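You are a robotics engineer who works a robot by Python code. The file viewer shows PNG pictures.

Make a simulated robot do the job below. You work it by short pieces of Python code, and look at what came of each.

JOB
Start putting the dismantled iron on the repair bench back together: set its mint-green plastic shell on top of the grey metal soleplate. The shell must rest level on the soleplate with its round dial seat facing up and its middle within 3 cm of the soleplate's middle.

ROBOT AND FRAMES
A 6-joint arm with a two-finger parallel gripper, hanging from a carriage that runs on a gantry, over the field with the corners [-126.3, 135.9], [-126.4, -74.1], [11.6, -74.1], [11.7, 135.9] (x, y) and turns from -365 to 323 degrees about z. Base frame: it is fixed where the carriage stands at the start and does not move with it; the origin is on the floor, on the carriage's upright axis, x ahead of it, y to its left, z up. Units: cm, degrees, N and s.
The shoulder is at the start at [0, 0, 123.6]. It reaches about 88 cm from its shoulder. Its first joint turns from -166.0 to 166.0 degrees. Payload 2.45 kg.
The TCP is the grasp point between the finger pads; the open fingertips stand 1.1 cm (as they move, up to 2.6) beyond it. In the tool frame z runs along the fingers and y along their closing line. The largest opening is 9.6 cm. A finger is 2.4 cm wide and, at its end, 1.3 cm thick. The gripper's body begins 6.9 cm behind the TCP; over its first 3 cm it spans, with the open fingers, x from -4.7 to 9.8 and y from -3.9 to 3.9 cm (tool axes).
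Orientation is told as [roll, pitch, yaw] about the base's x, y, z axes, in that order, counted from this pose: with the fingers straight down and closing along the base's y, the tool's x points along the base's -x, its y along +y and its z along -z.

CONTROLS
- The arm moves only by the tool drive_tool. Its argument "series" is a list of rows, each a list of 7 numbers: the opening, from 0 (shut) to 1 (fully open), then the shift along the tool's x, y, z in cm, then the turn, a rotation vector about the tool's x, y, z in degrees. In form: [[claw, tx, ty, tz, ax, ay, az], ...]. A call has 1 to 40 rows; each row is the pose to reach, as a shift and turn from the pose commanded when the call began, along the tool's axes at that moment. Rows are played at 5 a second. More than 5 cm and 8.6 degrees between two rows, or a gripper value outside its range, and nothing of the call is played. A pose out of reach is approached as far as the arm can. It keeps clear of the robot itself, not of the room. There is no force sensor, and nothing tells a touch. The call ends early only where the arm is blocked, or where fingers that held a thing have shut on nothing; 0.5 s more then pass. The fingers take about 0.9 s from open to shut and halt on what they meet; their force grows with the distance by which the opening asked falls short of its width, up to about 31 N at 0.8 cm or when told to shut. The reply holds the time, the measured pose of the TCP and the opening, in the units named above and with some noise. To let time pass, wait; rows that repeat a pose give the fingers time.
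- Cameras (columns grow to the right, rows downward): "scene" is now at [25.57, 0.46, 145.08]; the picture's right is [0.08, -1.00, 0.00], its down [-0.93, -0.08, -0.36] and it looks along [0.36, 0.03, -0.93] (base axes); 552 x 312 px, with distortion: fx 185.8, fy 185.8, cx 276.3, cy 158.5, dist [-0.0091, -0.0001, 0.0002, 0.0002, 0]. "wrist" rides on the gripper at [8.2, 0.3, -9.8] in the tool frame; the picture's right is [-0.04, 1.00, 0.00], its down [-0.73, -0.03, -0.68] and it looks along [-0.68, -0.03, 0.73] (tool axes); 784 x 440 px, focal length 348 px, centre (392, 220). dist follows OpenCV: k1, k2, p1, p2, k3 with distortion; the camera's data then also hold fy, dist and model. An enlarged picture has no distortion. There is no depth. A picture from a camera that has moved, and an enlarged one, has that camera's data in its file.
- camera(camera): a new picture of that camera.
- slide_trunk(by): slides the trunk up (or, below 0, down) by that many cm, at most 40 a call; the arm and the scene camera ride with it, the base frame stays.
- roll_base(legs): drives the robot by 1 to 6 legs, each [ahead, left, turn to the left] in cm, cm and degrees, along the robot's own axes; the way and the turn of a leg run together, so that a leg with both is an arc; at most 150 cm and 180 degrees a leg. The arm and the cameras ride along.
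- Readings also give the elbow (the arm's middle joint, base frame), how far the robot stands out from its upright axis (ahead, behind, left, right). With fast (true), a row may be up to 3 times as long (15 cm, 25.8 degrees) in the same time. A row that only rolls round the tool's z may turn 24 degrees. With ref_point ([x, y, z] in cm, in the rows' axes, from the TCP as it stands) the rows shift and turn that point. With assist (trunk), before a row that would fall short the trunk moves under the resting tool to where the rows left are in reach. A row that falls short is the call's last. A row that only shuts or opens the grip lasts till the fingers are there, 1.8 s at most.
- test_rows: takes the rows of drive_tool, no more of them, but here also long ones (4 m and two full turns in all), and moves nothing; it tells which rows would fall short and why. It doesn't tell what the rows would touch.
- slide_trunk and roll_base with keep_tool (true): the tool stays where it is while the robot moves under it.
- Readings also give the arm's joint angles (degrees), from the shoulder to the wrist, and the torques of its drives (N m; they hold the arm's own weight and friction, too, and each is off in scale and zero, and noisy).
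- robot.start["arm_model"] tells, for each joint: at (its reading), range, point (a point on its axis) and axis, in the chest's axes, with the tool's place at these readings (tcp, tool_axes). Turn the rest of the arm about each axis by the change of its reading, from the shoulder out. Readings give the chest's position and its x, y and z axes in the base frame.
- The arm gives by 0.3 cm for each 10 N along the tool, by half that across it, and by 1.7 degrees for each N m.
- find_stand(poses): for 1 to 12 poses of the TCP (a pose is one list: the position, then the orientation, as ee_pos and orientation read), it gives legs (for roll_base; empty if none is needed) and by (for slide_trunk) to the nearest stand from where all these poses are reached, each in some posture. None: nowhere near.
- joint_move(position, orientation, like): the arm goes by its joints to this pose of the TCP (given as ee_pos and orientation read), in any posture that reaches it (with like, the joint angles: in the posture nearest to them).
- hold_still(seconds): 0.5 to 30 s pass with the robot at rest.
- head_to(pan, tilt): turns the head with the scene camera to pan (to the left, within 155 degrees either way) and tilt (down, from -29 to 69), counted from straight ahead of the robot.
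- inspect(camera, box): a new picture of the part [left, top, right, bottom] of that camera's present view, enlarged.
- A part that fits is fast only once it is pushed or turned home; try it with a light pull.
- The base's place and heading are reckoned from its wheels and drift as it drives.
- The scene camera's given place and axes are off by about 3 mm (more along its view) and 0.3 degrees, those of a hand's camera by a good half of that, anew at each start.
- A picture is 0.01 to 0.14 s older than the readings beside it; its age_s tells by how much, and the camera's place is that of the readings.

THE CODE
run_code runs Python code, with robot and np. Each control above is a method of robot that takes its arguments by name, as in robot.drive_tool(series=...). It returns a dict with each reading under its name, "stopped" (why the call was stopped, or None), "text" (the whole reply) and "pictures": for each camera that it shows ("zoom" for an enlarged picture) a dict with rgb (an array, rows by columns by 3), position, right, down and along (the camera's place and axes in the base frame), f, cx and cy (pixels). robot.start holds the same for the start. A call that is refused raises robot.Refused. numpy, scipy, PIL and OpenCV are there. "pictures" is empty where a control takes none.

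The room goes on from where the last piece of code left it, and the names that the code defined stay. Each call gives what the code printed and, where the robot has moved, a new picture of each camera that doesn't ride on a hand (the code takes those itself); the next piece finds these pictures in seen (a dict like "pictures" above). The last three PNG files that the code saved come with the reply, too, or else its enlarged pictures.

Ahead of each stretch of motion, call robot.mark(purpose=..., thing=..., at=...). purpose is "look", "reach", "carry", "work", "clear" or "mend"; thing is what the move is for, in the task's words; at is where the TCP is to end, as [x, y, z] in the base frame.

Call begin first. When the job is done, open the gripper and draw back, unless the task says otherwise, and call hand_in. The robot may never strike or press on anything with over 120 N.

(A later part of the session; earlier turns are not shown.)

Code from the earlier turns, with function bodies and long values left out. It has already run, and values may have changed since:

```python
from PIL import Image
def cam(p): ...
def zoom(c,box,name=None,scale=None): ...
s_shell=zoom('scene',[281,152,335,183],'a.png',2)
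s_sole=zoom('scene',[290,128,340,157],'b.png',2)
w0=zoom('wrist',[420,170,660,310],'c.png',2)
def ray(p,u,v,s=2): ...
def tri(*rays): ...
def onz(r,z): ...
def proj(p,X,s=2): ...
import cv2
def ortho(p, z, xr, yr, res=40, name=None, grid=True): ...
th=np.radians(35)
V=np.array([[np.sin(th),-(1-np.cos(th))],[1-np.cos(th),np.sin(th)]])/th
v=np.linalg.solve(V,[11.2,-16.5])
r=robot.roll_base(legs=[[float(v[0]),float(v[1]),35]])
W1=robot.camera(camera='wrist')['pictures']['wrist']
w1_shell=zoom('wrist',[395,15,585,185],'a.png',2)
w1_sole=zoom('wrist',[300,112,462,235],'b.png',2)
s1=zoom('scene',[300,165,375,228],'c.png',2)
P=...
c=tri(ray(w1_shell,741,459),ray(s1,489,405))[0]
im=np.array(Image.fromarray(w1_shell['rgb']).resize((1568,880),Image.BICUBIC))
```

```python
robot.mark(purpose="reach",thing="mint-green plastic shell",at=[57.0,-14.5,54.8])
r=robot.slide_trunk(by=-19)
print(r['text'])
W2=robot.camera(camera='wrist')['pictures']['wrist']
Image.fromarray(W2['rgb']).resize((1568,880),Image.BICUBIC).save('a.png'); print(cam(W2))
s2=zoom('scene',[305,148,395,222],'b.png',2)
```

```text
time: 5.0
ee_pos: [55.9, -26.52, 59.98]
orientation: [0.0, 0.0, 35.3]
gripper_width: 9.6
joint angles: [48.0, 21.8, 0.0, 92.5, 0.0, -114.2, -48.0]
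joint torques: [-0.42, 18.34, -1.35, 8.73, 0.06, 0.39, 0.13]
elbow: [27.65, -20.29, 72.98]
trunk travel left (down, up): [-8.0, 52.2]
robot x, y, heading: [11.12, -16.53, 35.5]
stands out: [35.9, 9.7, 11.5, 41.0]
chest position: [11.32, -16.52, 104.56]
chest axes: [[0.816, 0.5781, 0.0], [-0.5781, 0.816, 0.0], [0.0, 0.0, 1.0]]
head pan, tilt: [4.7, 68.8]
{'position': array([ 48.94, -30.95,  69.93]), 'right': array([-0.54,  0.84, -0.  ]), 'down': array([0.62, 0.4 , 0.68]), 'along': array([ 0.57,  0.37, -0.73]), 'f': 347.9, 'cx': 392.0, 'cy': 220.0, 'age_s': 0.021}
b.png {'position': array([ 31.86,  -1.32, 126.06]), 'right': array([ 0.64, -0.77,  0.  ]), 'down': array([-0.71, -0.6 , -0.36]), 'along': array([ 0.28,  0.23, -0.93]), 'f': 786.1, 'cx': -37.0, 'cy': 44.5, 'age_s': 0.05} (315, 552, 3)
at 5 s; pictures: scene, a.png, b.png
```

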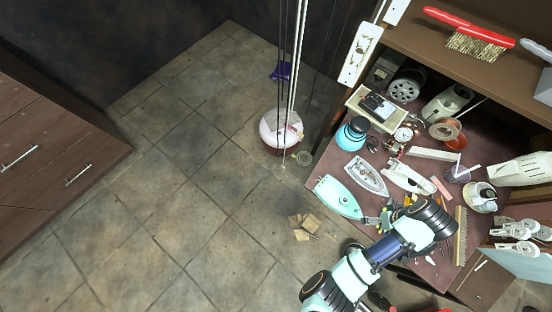

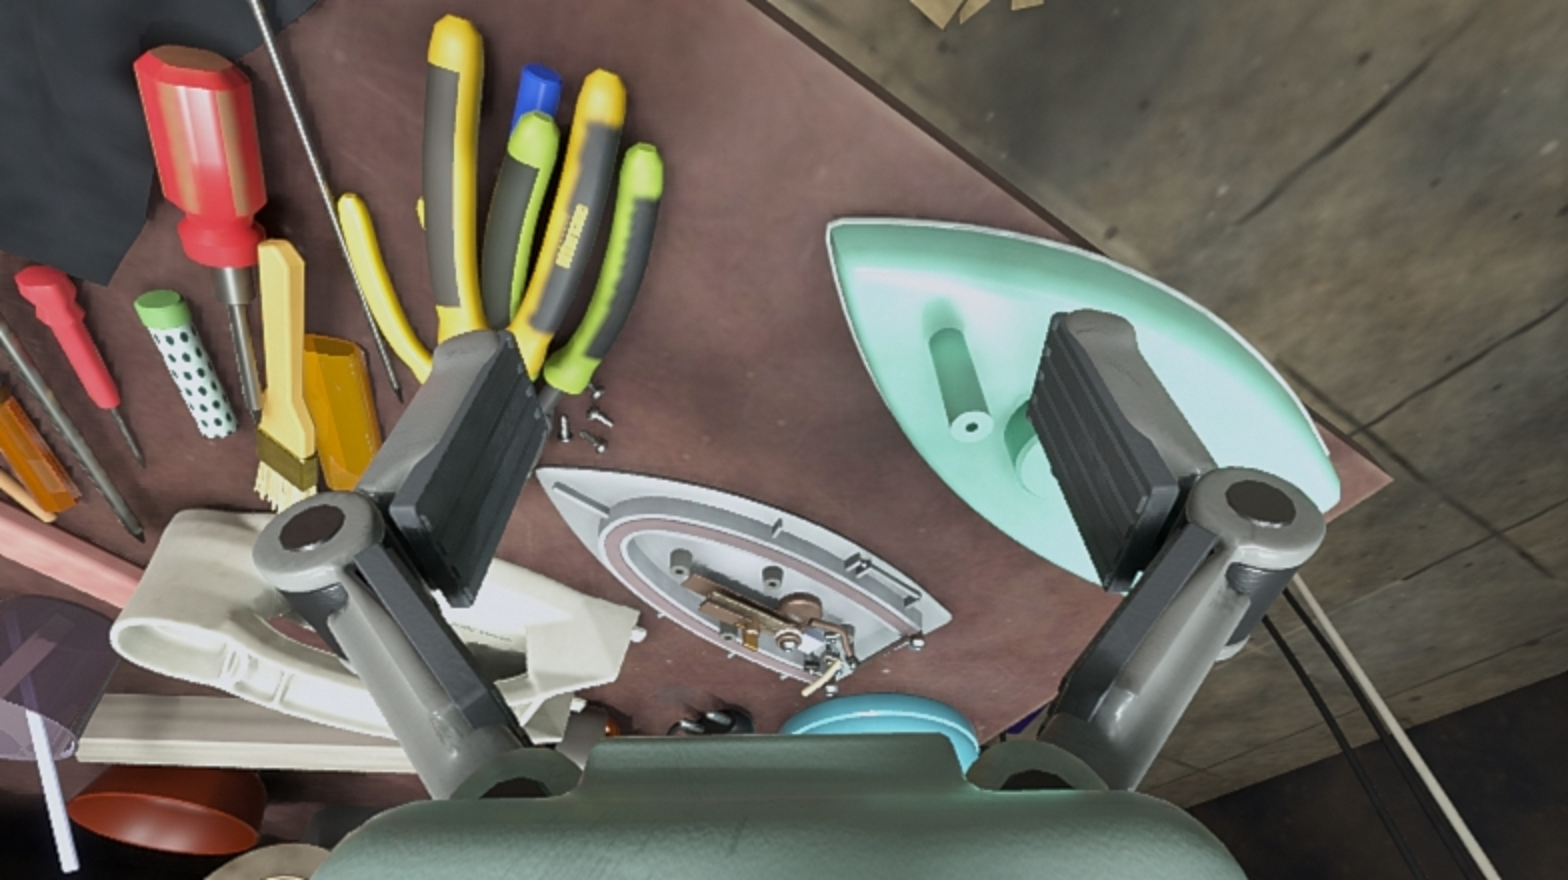

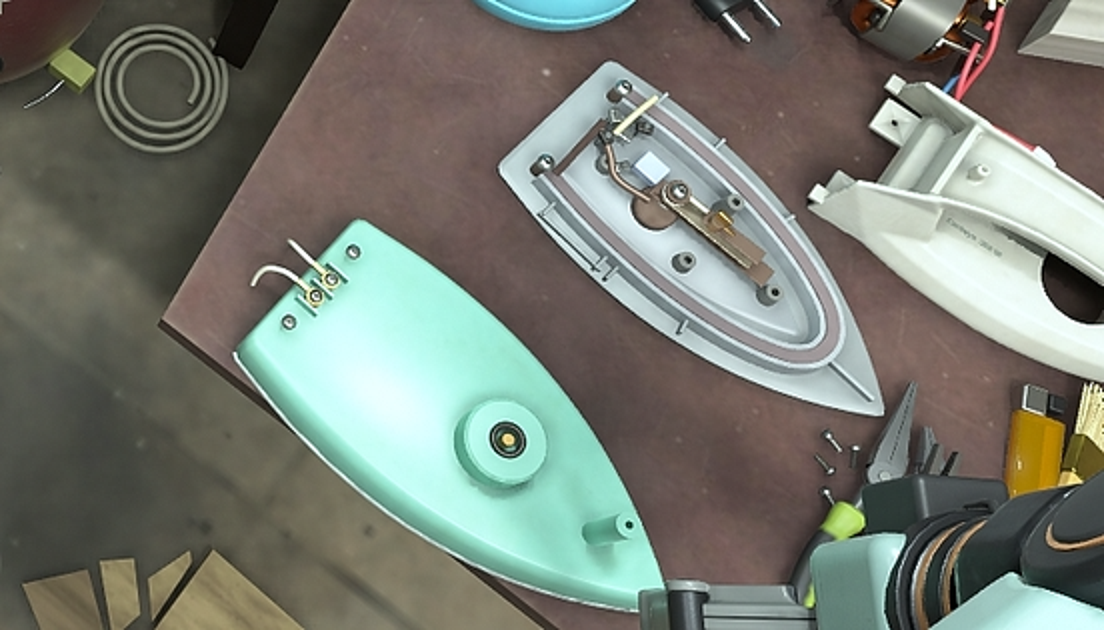

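```python
from scipy.spatial.transform import Rotation as Rot
from scipy.optimize import least_squares
obs=[]  # name, camtype, viewid, pic, uv
def add(ct,vid,p,d):
    for k,uv in d.items(): obs.append((k,ct,vid,p,uv))
add('s','s0',s_shell,{'post top':(831,323),'screw near':(167,354),'screw far':(192,182),'term near':(181,288),'dial pin':(592,314),'speckA':(830,149)})
add('s','s0',s_sole,{'sole tip':(965,435),'boss front':(694,346),'boss near':(535,381),'boss far':(548,240),'therm screw':(452,277),'far term':(264,159),'near term':(221,364),'speck':(128,210),'sole rn':(152,424),'sole rf':(215,126)})
add('w','w0',w0,{'post top':(552,434),'screw near':(1271,273),'term near':(1230,339),'sole tip':(112,652),'boss front':(374,709),'boss near':(524,671),'boss far':(502,776),'therm screw':(603,754),'far term':(745,801),'speckA':(391,460)})
for k,(p,a,b) in P.items():
    add('w','w1',p,{k:a}); add('s','s1',s1,{k:b})
add('w','w1',w1_shell,{'speckA':(271,459)})
add('w','w2',W2,{'post top':(971,426),'shell tip':(829,223),'sole tip':(537,471),'boss front':(679,573),'boss near':(772,583),'therm screw':(789,641),'near term':(917,644),'far term':(832,691),'sole rn':(953,619)})
add('s','s2',s2,{'post top':(629,524),'dial pin':(508,440),'screw near':(289,322),'screw far':(353,251),'term near':(316,296),'sole tip':(883,414),'boss front':(774,292),'boss near':(686,261),'boss far':(737,202),'therm screw':(679,191),'far term':(624,88),'near term':(545,163),'speck':(547,72),'sole rn':(499,168),'sole rf':(611,61)})
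def bundle(obs):
    names=sorted({o[0] for o in obs}); vids=sorted({o[2] for o in obs})
    X0=np.array([tri(*[ray(o[3],*o[4]) for o in obs if o[0]==n])[0] for n in names])
    def unpack(x):
        return x[:12].reshape(2,6), x[12:12+6*len(vids)].reshape(-1,6), x[12+6*len(vids):].reshape(-1,3)
    def res(x):
        m,vv,X=unpack(x); out=[]
        for k,ct,vid,p,uv in obs:
            e=m[int(ct=='w')]+vv[vids.index(vid)]
            out+=list((proj(corr(p,e),X[names.index(k)])-uv)/1.5)
        out+=list(m[0]/[.3,.3,.5,.3,.3,.3])+list(m[1]/[.17,.17,.25,.17,.17,.17])
        for i,vid in enumerate(vids): out+=list(vv[i]/([.2,.2,.06,.1,.1,.1] if vid.endswith('0') else [.06,.06,.06,.05,.05,.05]))
        return np.array(out)
    s=least_squares(res,np.r_[np.zeros(12+6*len(vids)),X0.ravel()],loss='soft_l1')
    m,vv,X=unpack(s.x); print('rms',np.sqrt(np.mean(s.fun**2))); print(m); print(vids,vv)
    return m,dict(zip(names,X)),dict(zip(vids,vv))
def corr(p,e):
    A=np.array([p['right'],p['down'],p['along']]).T
    B=A@Rot.from_rotvec(np.radians(e[3:])).as_matrix()
    q=dict(p); q['position']=np.array(p['position'])+A@e[:3]; q['right'],q['down'],q['along']=B.T
    return q
M,F,VV=bundle(obs)
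for k,v in F.items(): print(k,v)
R0=np.diag([-1.,1,-1])
def Rof(o): return Rot.from_euler('xyz',o,degrees=True).as_matrix()@R0
def rows_from(p0,Rc,poses):
    return [[float(g)]+[float(a) for a in Rc.T@(np.array(p)-p0)]+[float(a) for a in Rot.from_matrix(Rc.T@R).as_rotvec(degrees=True)] for g,p,R in poses]
cur_p=np.array([55.85,-26.5,60.02]); cur_R=Rof([0,0,35.3])
Rg=Rof([0,-11,25]); Rp=Rof([0,-11,21])
t=robot.test_rows(series=rows_from(cur_p,cur_R,[(0.65,[56.2,-15,60],Rg),(0.65,[57,-14.5,54.6],Rg),(0.65,[57,-14.5,61],Rg),(0.65,[72.4,-18.9,61],Rp),(0.65,[72.4,-18.9,54.6],Rp)]))
print(t['text'])
```

```text
rms 0.43721241932357674
[[-0.05 -0.18 -0.07 -0.2   0.13  0.39]
 [ 0.02  0.01  0.11  0.07  0.11  0.01]]
['s0', 's1', 's2', 'w0', 'w1', 'w2'] [[ 0.05 -0.    0.01 -0.01 -0.01  0.01]
 [-0.   -0.   -0.01 -0.    0.01  0.01]
 [-0.   -0.   -0.   -0.   -0.   -0.  ]
 [-0.12 -0.03  0.01  0.   -0.    0.  ]
 [ 0.06 -0.01 -0.03  0.01  0.02  0.  ]
 [-0.03  0.01  0.02 -0.   -0.01 -0.  ]]
boss far [ 74.63 -17.42  52.16]
boss front [ 72.16 -21.27  51.53]
boss near [ 70.99 -17.25  51.26]
dial pin [ 57.01 -14.57  54.09]
dial top [ 57.03 -14.54  53.81]
far term [ 76.57 -10.1   51.87]
near term [70.63 -9.15 51.85]
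post top [ 56.54 -20.16  56.11]
screw far [60.34 -4.31 52.74]
screw near [55.52 -3.89 52.85]
shell tip [ 56.03 -24.78  50.43]
sole rf [78.26 -8.96 50.4 ]
sole rn [69.52 -7.63 50.43]
sole tip [ 70.7  -28.45  50.45]
speck [75.77 -6.76 50.13]
speckA [ 63.57 -21.59  50.14]
term near [57.32 -4.16 53.01]
therm screw [ 73.23 -14.92  52.43]
wire end [ 76.76 -11.54  52.35]
every row is in reach
at 5 s; pictures: scene
```

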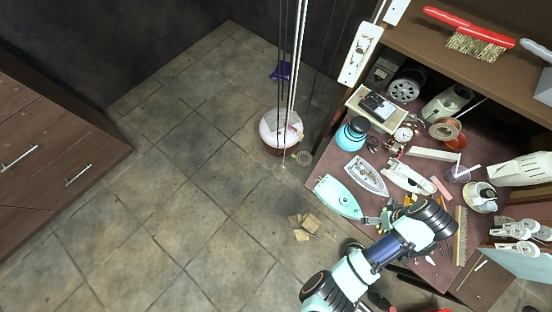

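```python
from scipy.spatial.transform import Slerp
def ease(n): 
    t=np.arange(1,n+1)/n; return t*t*(3-2*t)
def go(poses):
    global cur_p,cur_R
    r=robot.drive_tool(series=rows_from(cur_p,cur_R,poses))
    cur_p=np.array(poses[-1][1],float); cur_R=poses[-1][2]
    print(r['stopped']); print(r['text']); return r
def line(p1,R1,g0,g1,n,bump=0):
    sl=Slerp([0,1],Rot.from_matrix([cur_R,R1]))
    return [(g0+(g1-g0)*s,cur_p+(np.array(p1)-cur_p)*s+[0,0,bump*np.sin(np.pi*s)],sl(min(s,1)).as_matrix()) for s in ease(n)]
zt=Rg[:,2]
grasp=np.array([57.02,-14.56,53.2])-2.05*zt
pre=grasp-4.5*zt
print(grasp,pre)
robot.mark(purpose="reach",thing="mint-green plastic shell",at=[float(a) for a in grasp])
r3=go(line(pre,Rg,1,0.62,8,0.4))
W3=robot.camera(camera='wrist')['pictures']['wrist']
Image.fromarray(W3['rgb']).resize((1568,880),Image.BICUBIC).save('a.png'); print(cam(W3))
w3=zoom('wrist',[270,90,520,230],'b.png',2)
s3=zoom('scene',[305,148,395,222],'c.png',2)
```

```text
[ 56.67 -14.73  55.21] [ 55.89 -15.09  59.63]
None
time: 6.9
ee_pos: [55.98, -15.19, 59.51]
orientation: [0.1, -10.9, 25.2]
gripper_width: 6.08
joint angles: [36.0, 14.0, 0.0, 102.3, 5.1, -106.5, -24.0]
joint torques: [-0.28, 18.01, -1.49, 8.98, 0.22, 0.54, 0.07]
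elbow: [23.28, -16.55, 71.25]
joints allow a turn about the tool's z of: [190.0, -140.0]
trunk travel left (down, up): [-8.0, 52.2]
robot x, y, heading: [11.12, -16.53, 35.5]
stands out: [40.6, 9.6, 11.6, 29.8]
chest position: [11.28, -16.52, 104.56]
chest axes: [[0.816, 0.5781, -0.0002], [-0.5781, 0.816, 0.0002], [0.0003, 0.0, 1.0]]
head pan, tilt: [4.7, 68.8]
{'position': array([ 46.9 , -19.06,  67.72]), 'right': array([-0.39,  0.92,  0.01]), 'down': array([0.55, 0.22, 0.81]), 'along': array([ 0.74,  0.32, -0.59]), 'f': 347.9, 'cx': 392.0, 'cy': 220.0, 'age_s': 0.04}
b.png {'position': array([ 46.9 , -19.06,  67.72]), 'right': array([-0.39,  0.92,  0.01]), 'down': array([0.55, 0.22, 0.81]), 'along': array([ 0.74,  0.32, -0.59]), 'f': 1091.1, 'cx': 382.6, 'cy': 408.2, 'age_s': 0.04} (440, 784, 3)
c.png {'position': array([ 31.82,  -1.32, 126.06]), 'right': array([ 0.64, -0.77, -0.  ]), 'down': array([-0.71, -0.6 , -0.36]), 'along': array([ 0.28,  0.23, -0.93]), 'f': 786.1, 'cx': -37.0, 'cy': 44.5, 'age_s': 0.035} (315, 552, 3)
at 7 s; pictures: scene, a.png, b.png, c.png
```

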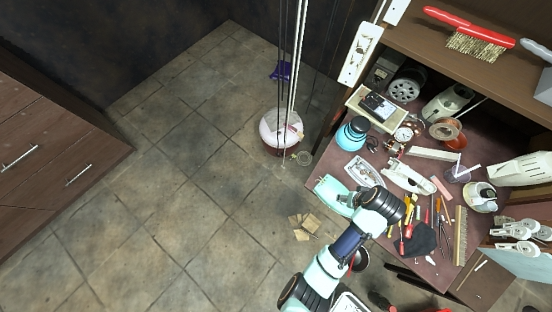

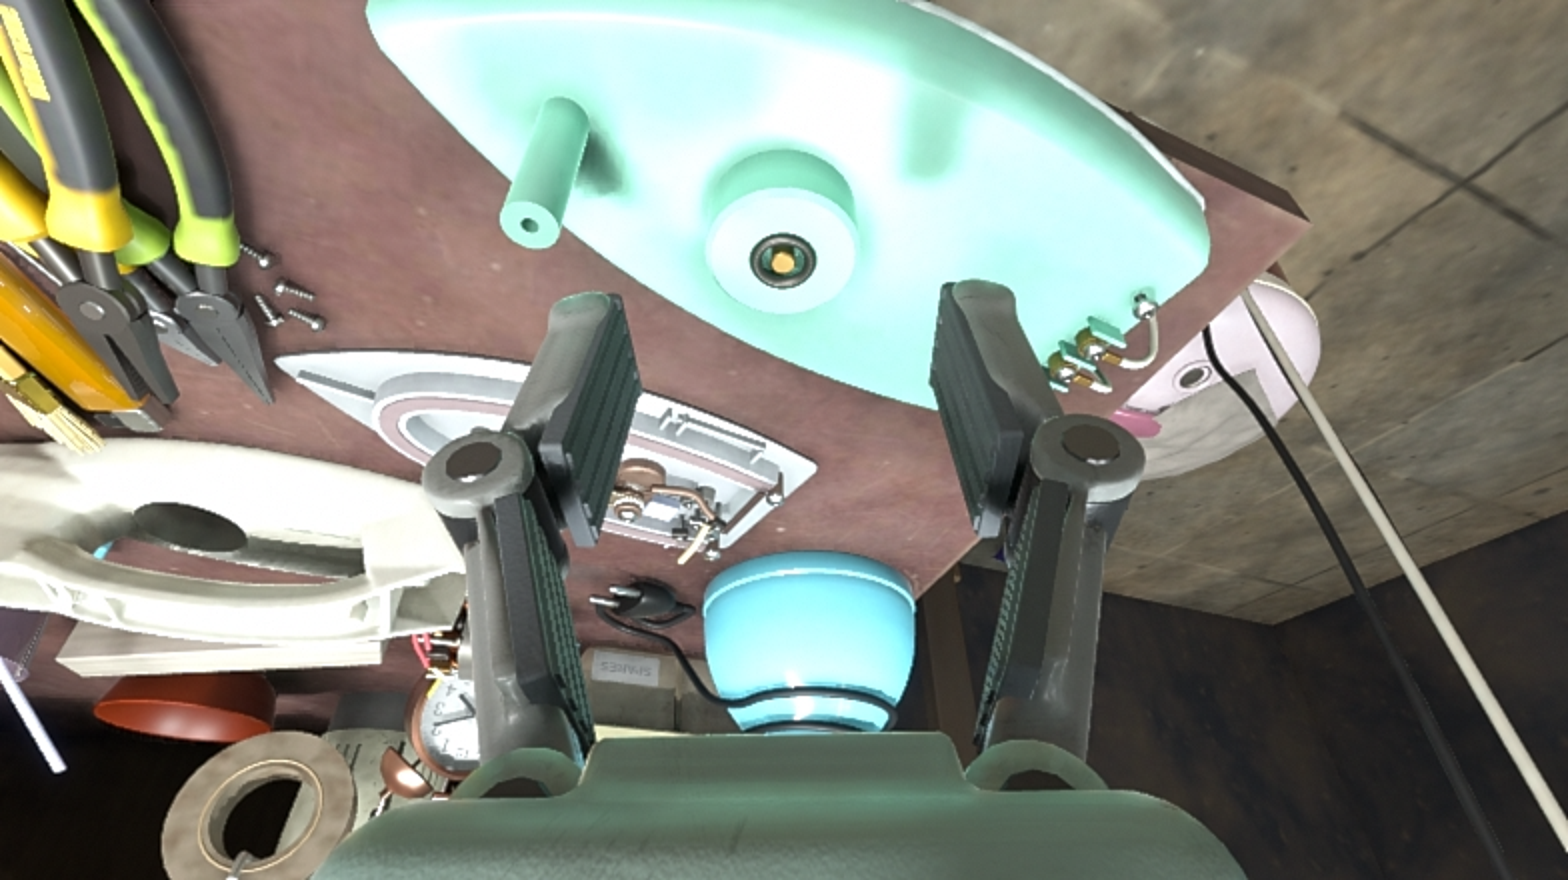

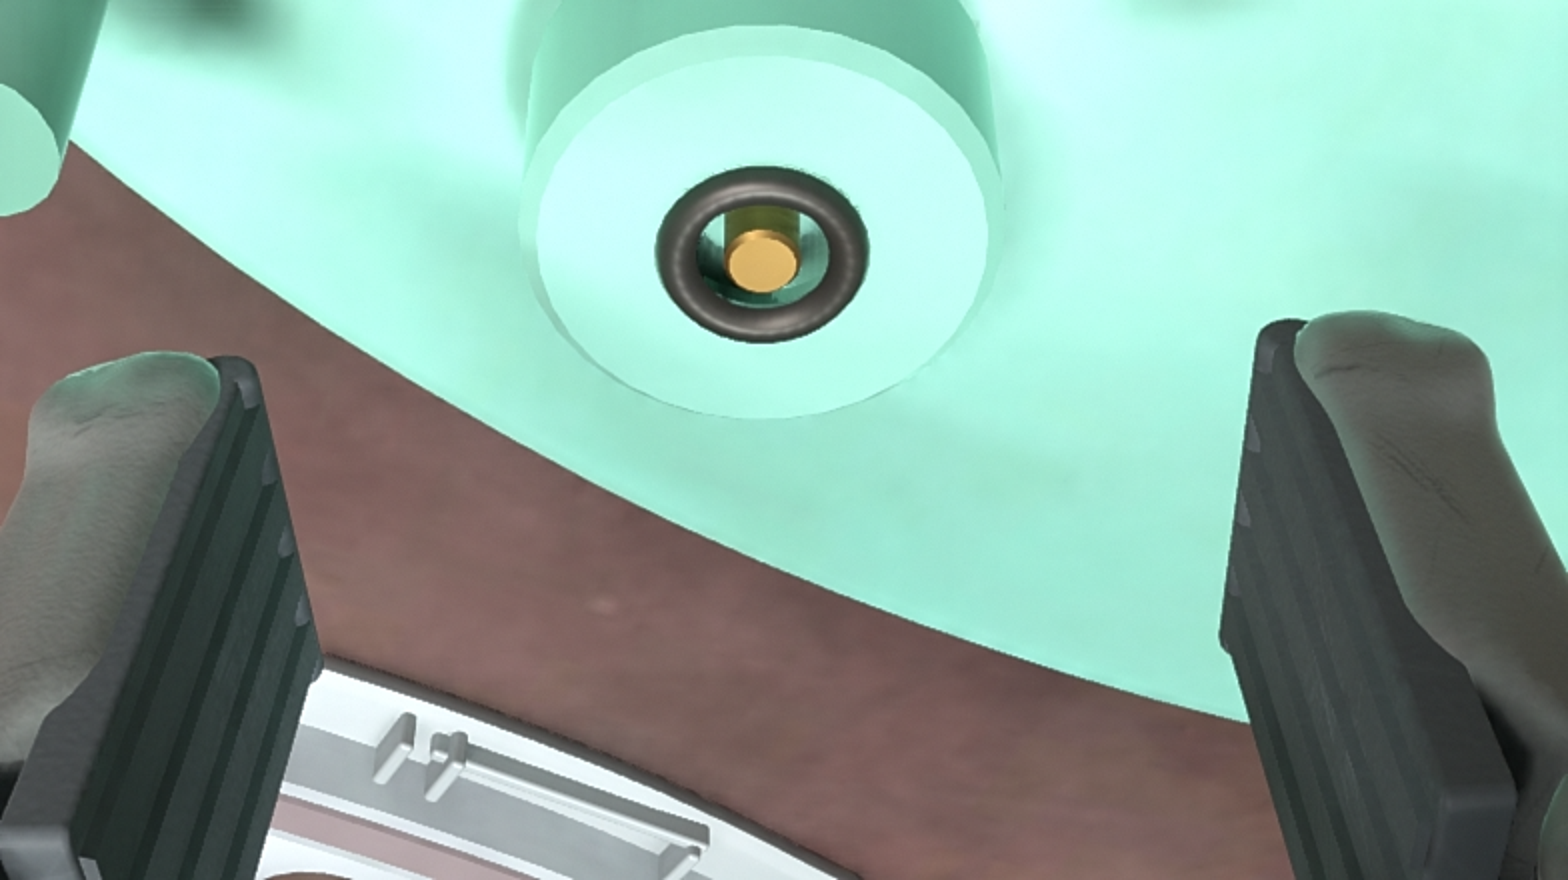

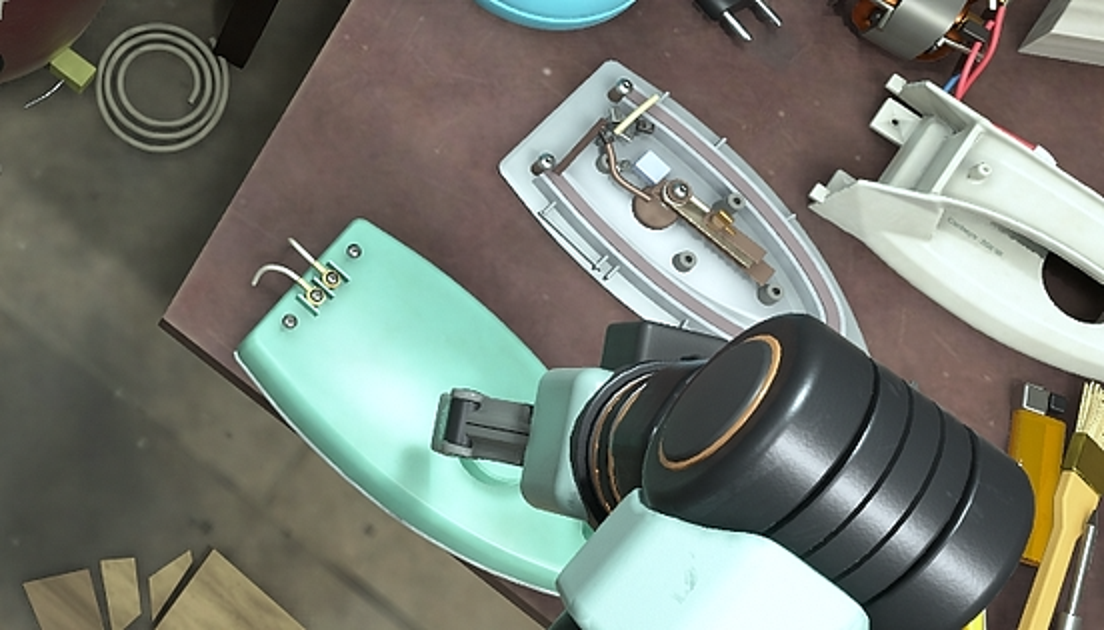

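```python
add('w','w3',W3,{'post top':(529,224),'dial pin':(783,262),'screw near':(1145,307),'term near':(1098,351),'sole tip':(276,359),'therm screw':(627,508),'near term':(775,497),'far term':(712,552),'sole rn':(818,467),'speck':(780,529),'speckA':(732,372),'wire end':(683,562)})
add('w','w3',w3,{'dial top':(762,225)})
M,F,VV=bundle(obs)
for k,v in F.items(): print(k,v)
p3=np.array(r3['ee_pos']); R3=Rof(r3['orientation'])
cw=corr(w3,M[1]); cW=corr(W3,M[1]+VV['w3'])
print('cam in tool',R3.T@(cw['position']-p3))
def tool_ray(p,uv):
    o,d=ray(p,*uv); return np.array([8.2,0.3,-9.8])+R3.T@(p['position']-w3['position']),R3.T@d
for a,b in [((256,368),(1258,335)),((324,665),(1220,638))]:
    (o,d1),(o,d2)=tool_ray(cw,a),tool_ray(cw,b)
    d1=d1/d1[2];d2=d2/d2[2]; t=6.05/(d2[1]-d1[1]); print('pad corner',o+t*d1,o+t*d2)
print('dial top in tool',R3.T@(F['dial top']-p3))
# dial radius and foot
c=F['dial top']
for n,uv in [('l',(520,222)),('r',(1004,204)),('near',(760,24))]:
    q=onz(ray(corr(w3,M[1]+VV['w3']),*uv),c[2]-0.2); print(n,q,np.linalg.norm((q-c)[:2]))
for zz in [52.0,52.2,52.4,52.6]:
    q=onz(ray(cW,782,149),zz); print(zz,np.linalg.norm((q-c)[:2]))
w3b=zoom('wrist',[330,55,455,165],'a.png',2)
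```

```text
rms 10.832661629147418
[[ 0.   -0.14 -0.17 -0.16  0.11  0.34]
 [ 0.03  0.04  0.06  0.08 -0.   -0.03]]
['s0', 's1', 's2', 'w0', 'w1', 'w2', 'w3'] [[ 0.07 -0.01  0.02 -0.   -0.01  0.  ]
 [-0.   -0.   -0.01 -0.    0.01  0.01]
 [-0.   -0.   -0.   -0.   -0.   -0.  ]
 [-0.1   0.03  0.01  0.02  0.02  0.01]
 [ 0.06  0.   -0.02 -0.    0.03 -0.01]
 [-0.06  0.02  0.04  0.   -0.01  0.  ]
 [ 0.01 -0.01 -0.02 -0.   -0.02  0.  ]]
boss far [ 74.71 -17.45  52.16]
boss front [ 72.24 -21.31  51.53]
boss near [ 71.07 -17.28  51.26]
dial pin [ 57.06 -14.61  54.14]
dial top [ 57.09 -14.58  53.73]
far term [ 76.66 -10.12  51.84]
near term [70.7  -9.18 51.83]
post top [ 56.57 -20.2   56.17]
screw far [60.39 -4.34 52.74]
screw near [55.56 -3.92 52.85]
shell tip [ 56.07 -24.82  50.45]
sole rf [78.36 -8.98 50.39]
sole rn [69.58 -7.66 50.45]
sole tip [ 70.8  -28.5   50.42]
speck [75.85 -6.79 50.13]
speckA [ 63.64 -21.62  50.14]
term near [57.35 -4.2  53.04]
therm screw [ 73.32 -14.96  52.4 ]
wire end [ 76.82 -11.58  52.39]
cam in tool [ 8.07  0.41 -9.91]
pad corner [ 1.29 -3.04  1.8 ] [1.27 3.01 1.8 ]
pad corner [-1.01 -3.03  1.8 ] [-1.03  3.02  1.8 ]
dial top in tool [-0.15  0.07  5.92]
l [ 57.94 -16.32  53.53] 1.9361441678959912
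r [ 56.31 -12.83  53.53] 1.9222808775097089
near [ 55.56 -15.24  53.53] 1.6642306712569577
52.0 1.7106669970457626
52.2 1.8299846407065454
52.4 1.9493022900940156
52.6 2.0686199442172373
a.png {'position': array([ 46.9 , -19.06,  67.72]), 'right': array([-0.39,  0.92,  0.01]), 'down': array([0.55, 0.22, 0.81]), 'along': array([ 0.74,  0.32, -0.59]), 'f': 1391.7, 'cx': 390.0, 'cy': 660.0, 'age_s': 0.04} (440, 784, 3)
at 7 s; pictures: a.png
```

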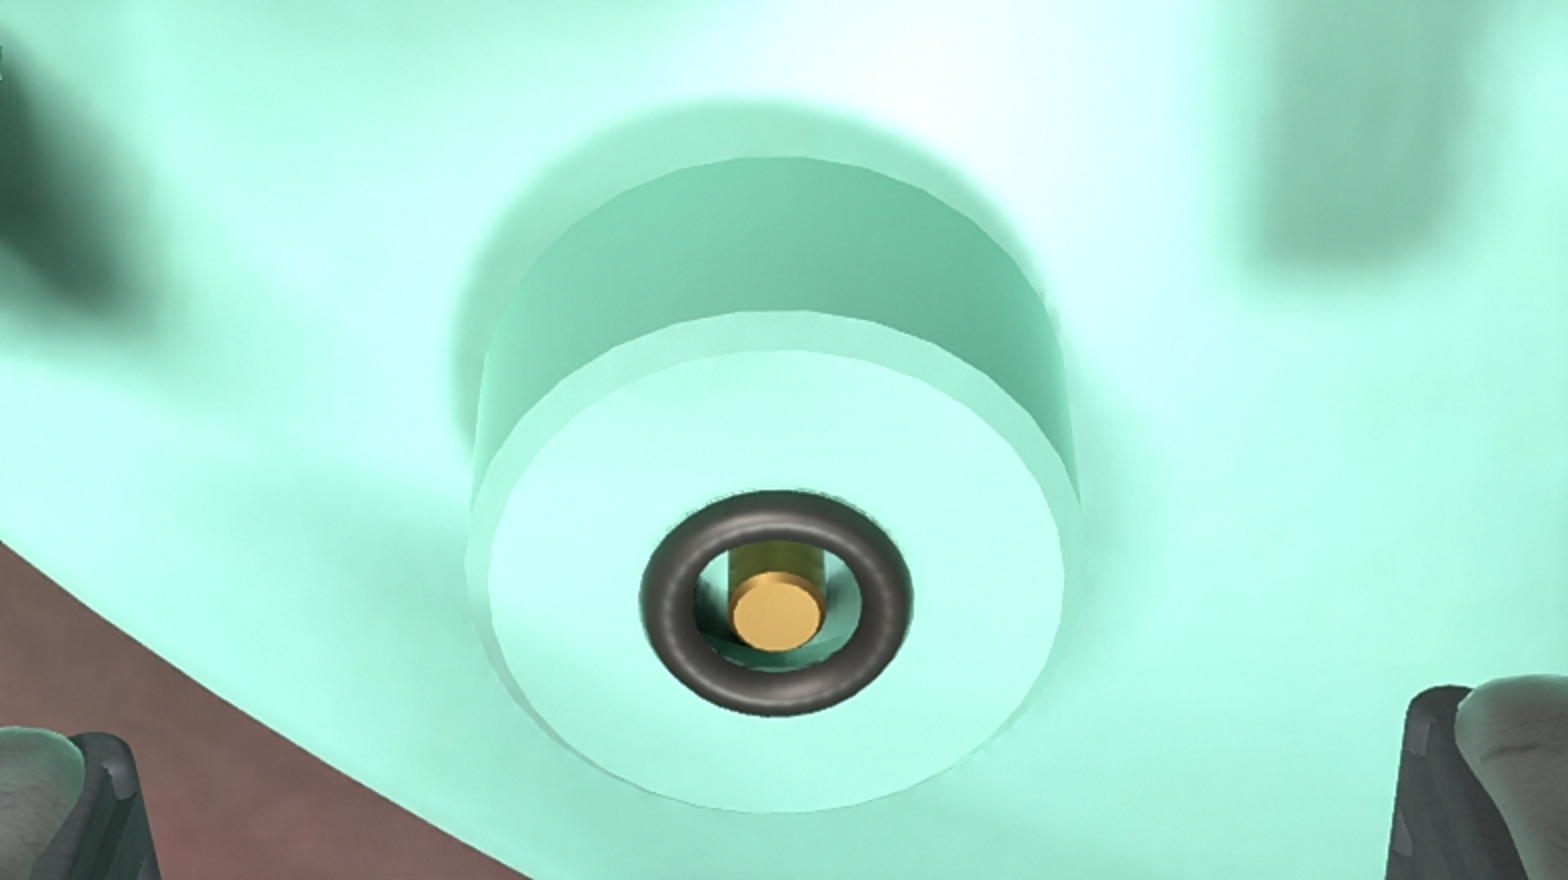

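```python
obs=[o for o in obs if not (o[0] in('speckA','dial top') and o[2]=='w3')]
M,F,VV=bundle(obs)
grasp=cur_p+cur_R@np.array([-0.08,0.07,4.55]); print(grasp)
robot.mark(purpose="reach",thing="mint-green plastic shell",at=[float(a) for a in grasp])
r4=go(line(grasp,Rg,0.62,0.52,6)+[(0.0,grasp,Rg)])
W4=robot.camera(camera='wrist')['pictures']['wrist']
Image.fromarray(W4['rgb']).resize((1568,880),Image.BICUBIC).save('a.png'); print(cam(W4))
w4=zoom('wrist',[290,100,500,230],'b.png',2)
s4=zoom('scene',[305,148,395,222],'c.png',2)
```

```text
rms 0.5313580032317272
[[ 0.02 -0.15 -0.16 -0.18  0.1   0.35]
 [ 0.03  0.03  0.06  0.07  0.02 -0.02]]
['s0', 's1', 's2', 'w0', 'w1', 'w2', 'w3'] [[ 0.07 -0.01  0.02 -0.01 -0.01  0.01]
 [-0.   -0.   -0.01 -0.    0.01  0.01]
 [-0.   -0.   -0.   -0.   -0.   -0.  ]
 [-0.11  0.02  0.01  0.03  0.02  0.01]
 [ 0.06  0.   -0.03  0.    0.03 -0.  ]
 [-0.05  0.02  0.04  0.   -0.01  0.  ]
 [ 0.01 -0.02 -0.02 -0.01 -0.02 -0.  ]]
[ 56.72 -14.62  55.18]
None
time: 8.9
ee_pos: [56.75, -14.84, 55.02]
orientation: [-0.2, -11.1, 25.2]
gripper_width: 3.56
joint angles: [35.2, 13.3, 0.0, 94.7, 4.5, -98.0, -24.1]
joint torques: [-1.14, 17.38, -1.55, 8.73, 0.12, 0.48, 0.13]
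elbow: [23.05, -16.64, 70.74]
joints allow a turn about the tool's z of: [190.0, -140.0]
trunk travel left (down, up): [-8.0, 52.2]
robot x, y, heading: [11.13, -16.53, 35.5]
stands out: [41.5, 9.6, 11.5, 29.6]
chest position: [11.31, -16.52, 104.56]
chest axes: [[0.816, 0.5781, 0.0], [-0.5781, 0.816, 0.0], [0.0, 0.0, 1.0]]
head pan, tilt: [4.7, 68.8]
{'position': array([ 47.63, -18.61,  63.2 ]), 'right': array([-0.39,  0.92,  0.  ]), 'down': array([0.55, 0.23, 0.81]), 'along': array([ 0.74,  0.31, -0.59]), 'f': 347.9, 'cx': 392.0, 'cy': 220.0, 'age_s': 0.019}
b.png {'position': array([ 47.63, -18.61,  63.2 ]), 'right': array([-0.39,  0.92,  0.  ]), 'down': array([0.55, 0.23, 0.81]), 'along': array([ 0.74,  0.31, -0.59]), 'f': 1177.6, 'cx': 381.8, 'cy': 406.2, 'age_s': 0.019} (440, 784, 3)
c.png {'position': array([ 31.85,  -1.32, 126.06]), 'right': array([ 0.64, -0.77,  0.  ]), 'down': array([-0.71, -0.6 , -0.36]), 'along': array([ 0.28,  0.23, -0.93]), 'f': 786.1, 'cx': -37.0, 'cy': 44.5, 'age_s': 0.047} (315, 552, 3)
at 9 s; pictures: scene, a.png, b.png, c.png
```

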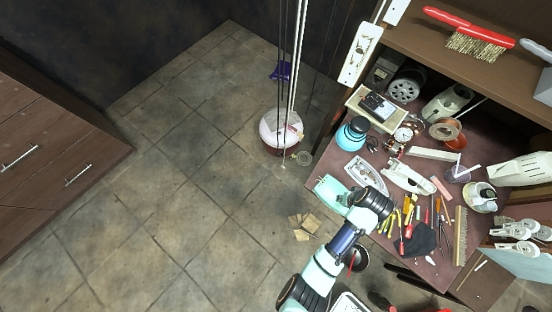

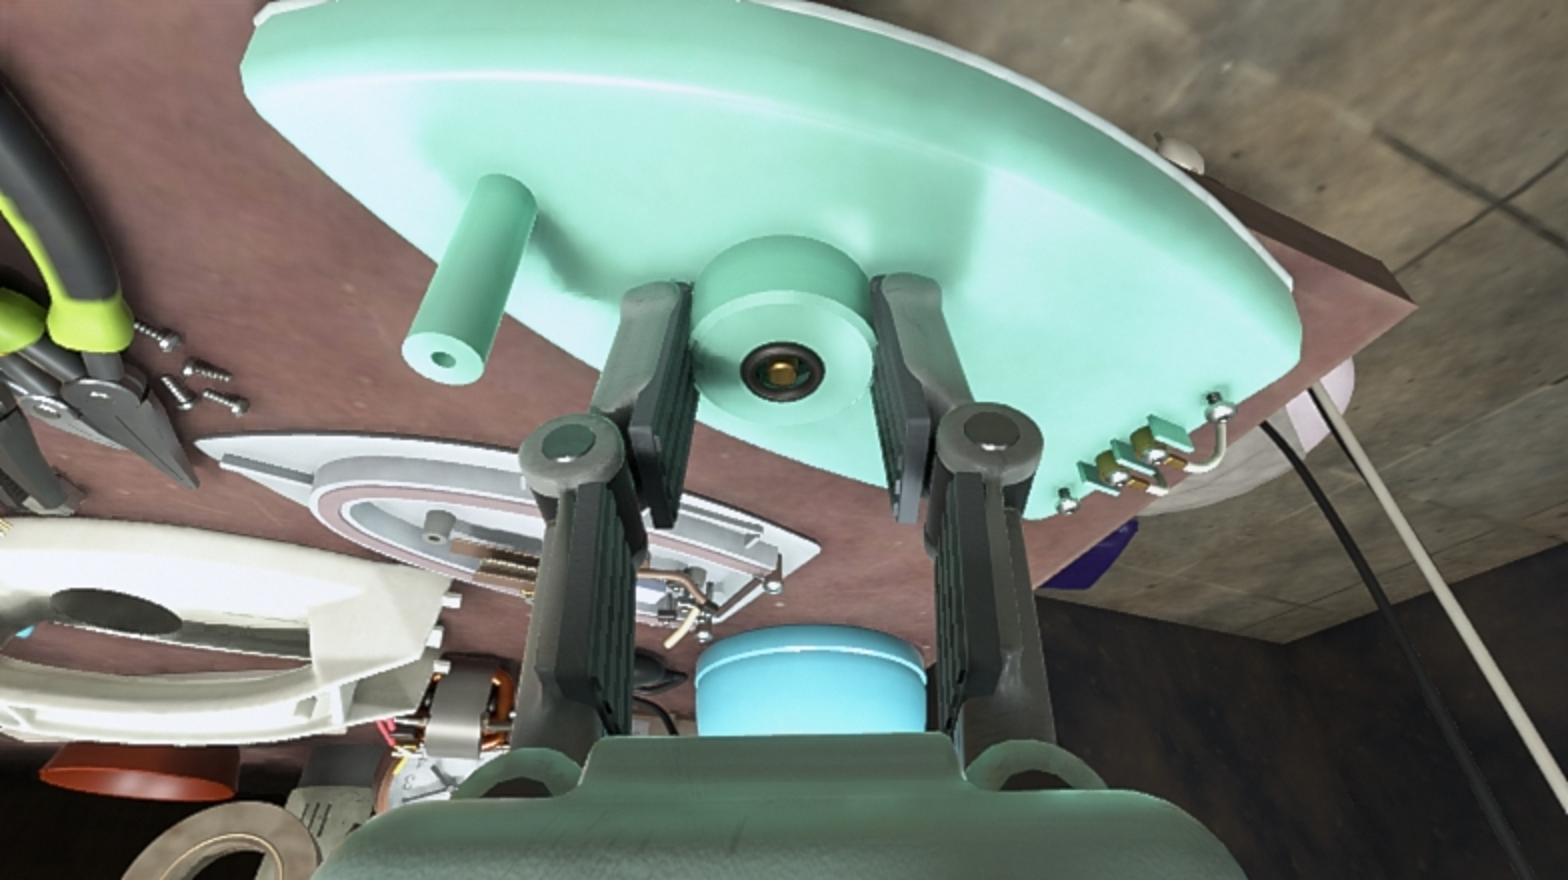

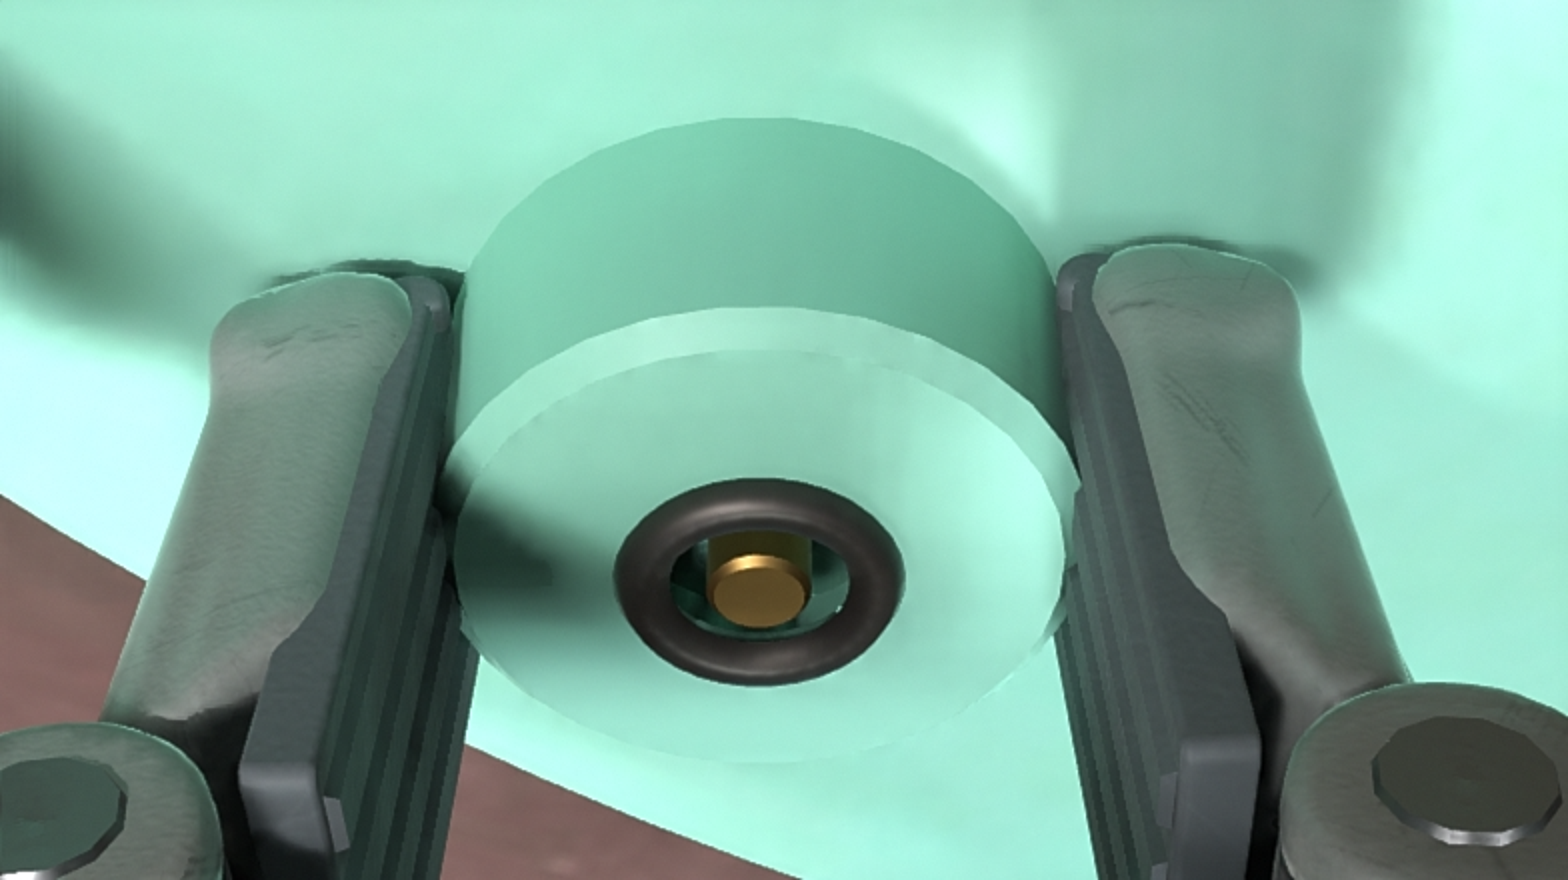

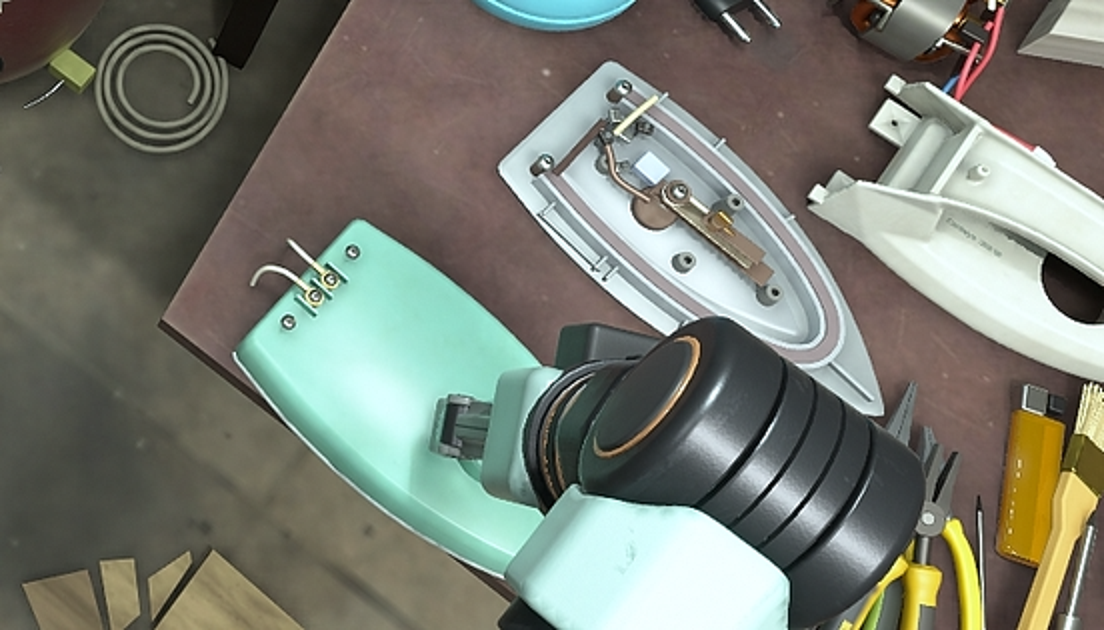

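```python
c1=corr(w1_shell,M[1]+VV['w1']); c2=corr(w1_sole,M[1]+VV['w1'])
sh_pts=np.array([onz(ray(c1,*uv),50.35) for uv in [(346,60),(400,52),(500,56),(600,72),(700,97),(800,135),(900,190),(1000,264),(1100,364),(1160,445),(1205,520),(342,85),(360,170),(395,290),(450,422),(520,532),(600,620)]])
so_pts=np.array([onz(ray(c2,*uv),50.42) for uv in [(275,78),(400,77),(550,101),(700,146),(850,212),(1000,304),(1150,425),(1288,560),(1285,582),(985,813),(965,812),(850,762),(700,675),(550,562),(430,420),(350,278),(300,160)]])
rear=(F['screw near']+F['screw far'])/2
ax_s=(F['post top']-rear)[:2]; ax_s/=np.linalg.norm(ax_s)
so_rear=(F['sole rn']+F['sole rf'])/2; ax_p=(F['sole tip']-so_rear)[:2]; Lp=np.linalg.norm(ax_p); ax_p/=Lp
ang=lambda a: np.degrees(np.arctan2(a[1],a[0]))
print(ang(ax_s),ang(F['shell tip']-rear),ang(ax_p),ang(F['sole rf']-F['sole rn']),Lp)
def loc(P,o,a): d=np.atleast_2d(P)[:,:2]-o[:2]; return np.c_[d@a,d@np.array([-a[1],a[0]])]
so_mid=(so_rear+F['sole tip'])/2
print('shell about dial\n',loc(sh_pts,F['dial pin'],ax_s))
print('sole about mid',so_mid,'\n',loc(so_pts,so_mid,ax_p))
br=tri(ray(c2,779,566),ray(corr(s_sole,M[0]+VV['s0']),546,277),ray(corr(w0,M[1]+VV['w0']),533,776)); print('brass',br,loc(br[0],so_mid,ax_p))
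for k in ['boss front','boss near','boss far','near term','far term','therm screw','wire end']: print(k,loc(F[k],so_mid,ax_p),F[k][2])
for k in ['screw near','screw far','post top','shell tip']: print(k,loc(F[k],F['dial pin'],ax_s),F[k][2])
print('rear top corners',loc(np.array([onz(ray(c1,1212,590),52.1),onz(ray(c1,912,828),52.1)]),F['dial pin'],ax_s))
```

```text
-94.98876330832984 -95.27143390541015 -98.91867380561162 -8.587351298132386 20.415639259081566
shell about dial
 [[ 10.23  -0.07]
 [  9.5   -0.82]
 [  7.94  -1.94]
 [  6.24  -2.93]
 [  4.39  -3.81]
 [  2.34  -4.56]
 [ -0.03  -5.11]
 [ -2.8   -5.46]
 [ -6.2   -5.5 ]
 [ -8.79  -5.24]
 [-11.14  -4.85]
 [ 10.01   0.31]
 [  8.75   1.27]
 [  6.69   2.62]
 [  3.91   4.01]
 [  0.93   4.95]
 [ -2.09   5.42]]
sole about mid [ 72.36 -18.4   50.44] 
 [[ 10.21  -0.01]
 [  8.67  -1.41]
 [  6.55  -2.73]
 [  4.15  -3.77]
 [  1.41  -4.53]
 [ -1.81  -4.94]
 [ -5.69  -4.93]
 [ -9.98  -4.54]
 [-10.34  -4.14]
 [-10.29   4.27]
 [ -9.96   4.53]
 [ -7.18   5.09]
 [ -3.34   5.34]
 [  0.65   5.07]
 [  4.31   3.9 ]
 [  7.12   2.36]
 [  9.06   1.  ]]
brass (array([ 72.97, -17.18,  53.37]), [0.027615753634725616, 0.020052260425244824, 0.012284707233922585]) [[-1.3   0.42]]
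boss front [[2.89 0.31]] 51.555556982282255
boss near [[-0.91 -1.48]] 51.28322628744994
boss far [[-1.31  2.15]] 52.181608753974565
near term [[-8.85 -3.09]] 51.84842098464726
far term [[-8.85  2.94]] 51.86380051580054
therm screw [[-3.55  0.39]] 52.4225527236953
wire end [[-7.44  3.32]] 52.410073868858895
screw near [[-10.52  -2.41]] 52.87349463698785
screw far [[-10.52   2.43]] 52.76643635360058
post top [[5.61 0.01]] 56.18310667641383
shell tip [[10.25 -0.1 ]] 50.472411840745316
rear top corners [[-11.46  -4.07]
 [-11.36   4.19]]
at 9 s; pictures: none, as the robot has not moved
```

```python
dyaw=-3.75
Rz=Rot.from_euler('z',dyaw,degrees=True).as_matrix()
nrm=np.array([-ax_p[1],ax_p[0]])
dial_t=np.r_[so_mid[:2]+0.55*ax_p+0.08*nrm,F['dial pin'][2]]
place0=dial_t+Rz@(grasp-F['dial pin']); Rp=Rz@Rg
print(place0)
from scipy.interpolate import PchipInterpolator
hs=[0,0,0.02,0.09,0.22,0.39,0.57,0.74,0.87,0.96,1.0]
zs=[0.5,1.8,3.4,4.8,5.7,6.1,6.2,6.1,5.8,5.3,4.7]
poses=[(0.0,grasp+(place0-grasp)*h+[0,0,z],Rot.from_euler('z',dyaw*h,degrees=True).as_matrix()@Rg) for h,z in zip(hs,zs)]
t=robot.test_rows(series=rows_from(cur_p,cur_R,poses)); print(t['text'])
if 'every row' in t['text']:
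    robot.mark(purpose="carry",thing="mint-green plastic shell",at=[float(a) for a in place0+[0,0,1.2]])
    r5=go(poses)
    W5=robot.camera(camera='wrist')['pictures']['wrist']
    Image.fromarray(W5['rgb']).resize((1568,880),Image.BICUBIC).save('a.png'); print(cam(W5))
    s5=zoom('scene',[330,140,410,205],'c.png',2)
```

```text
[ 72.03 -18.96  55.18]
every row is in reach
None
time: 11.5
ee_pos: [72.01, -18.97, 59.66]
orientation: [0.1, -10.7, 21.6]
gripper_width: 3.56
joint angles: [39.4, 42.0, 0.0, 56.3, 4.7, -88.5, -25.4]
joint torques: [-1.07, 26.83, -1.63, 10.76, 0.22, 0.58, 0.21]
elbow: [37.74, -18.62, 80.67]
joints allow a turn about the tool's z of: [190.0, -140.0]
trunk travel left (down, up): [-8.0, 52.2]
robot x, y, heading: [11.12, -16.53, 35.5]
stands out: [51.5, 9.7, 11.5, 41.8]
chest position: [11.31, -16.52, 104.56]
chest axes: [[0.816, 0.5781, -0.0001], [-0.5781, 0.816, 0.0], [0.0001, 0.0, 1.0]]
head pan, tilt: [4.7, 68.8]
{'position': array([ 62.69, -22.35,  67.72]), 'right': array([-0.33,  0.94,  0.01]), 'down': array([0.56, 0.19, 0.8 ]), 'along': array([ 0.76,  0.27, -0.59]), 'f': 347.9, 'cx': 392.0, 'cy': 220.0, 'age_s': 0.046}
c.png {'position': array([ 31.84,  -1.32, 126.06]), 'right': array([ 0.64, -0.77,  0.  ]), 'down': array([-0.71, -0.6 , -0.36]), 'along': array([ 0.28,  0.23, -0.93]), 'f': 893.7, 'cx': -176.5, 'cy': 89.6, 'age_s': 0.041} (315, 552, 3)
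at 12 s; pictures: scene, a.png, c.png
```

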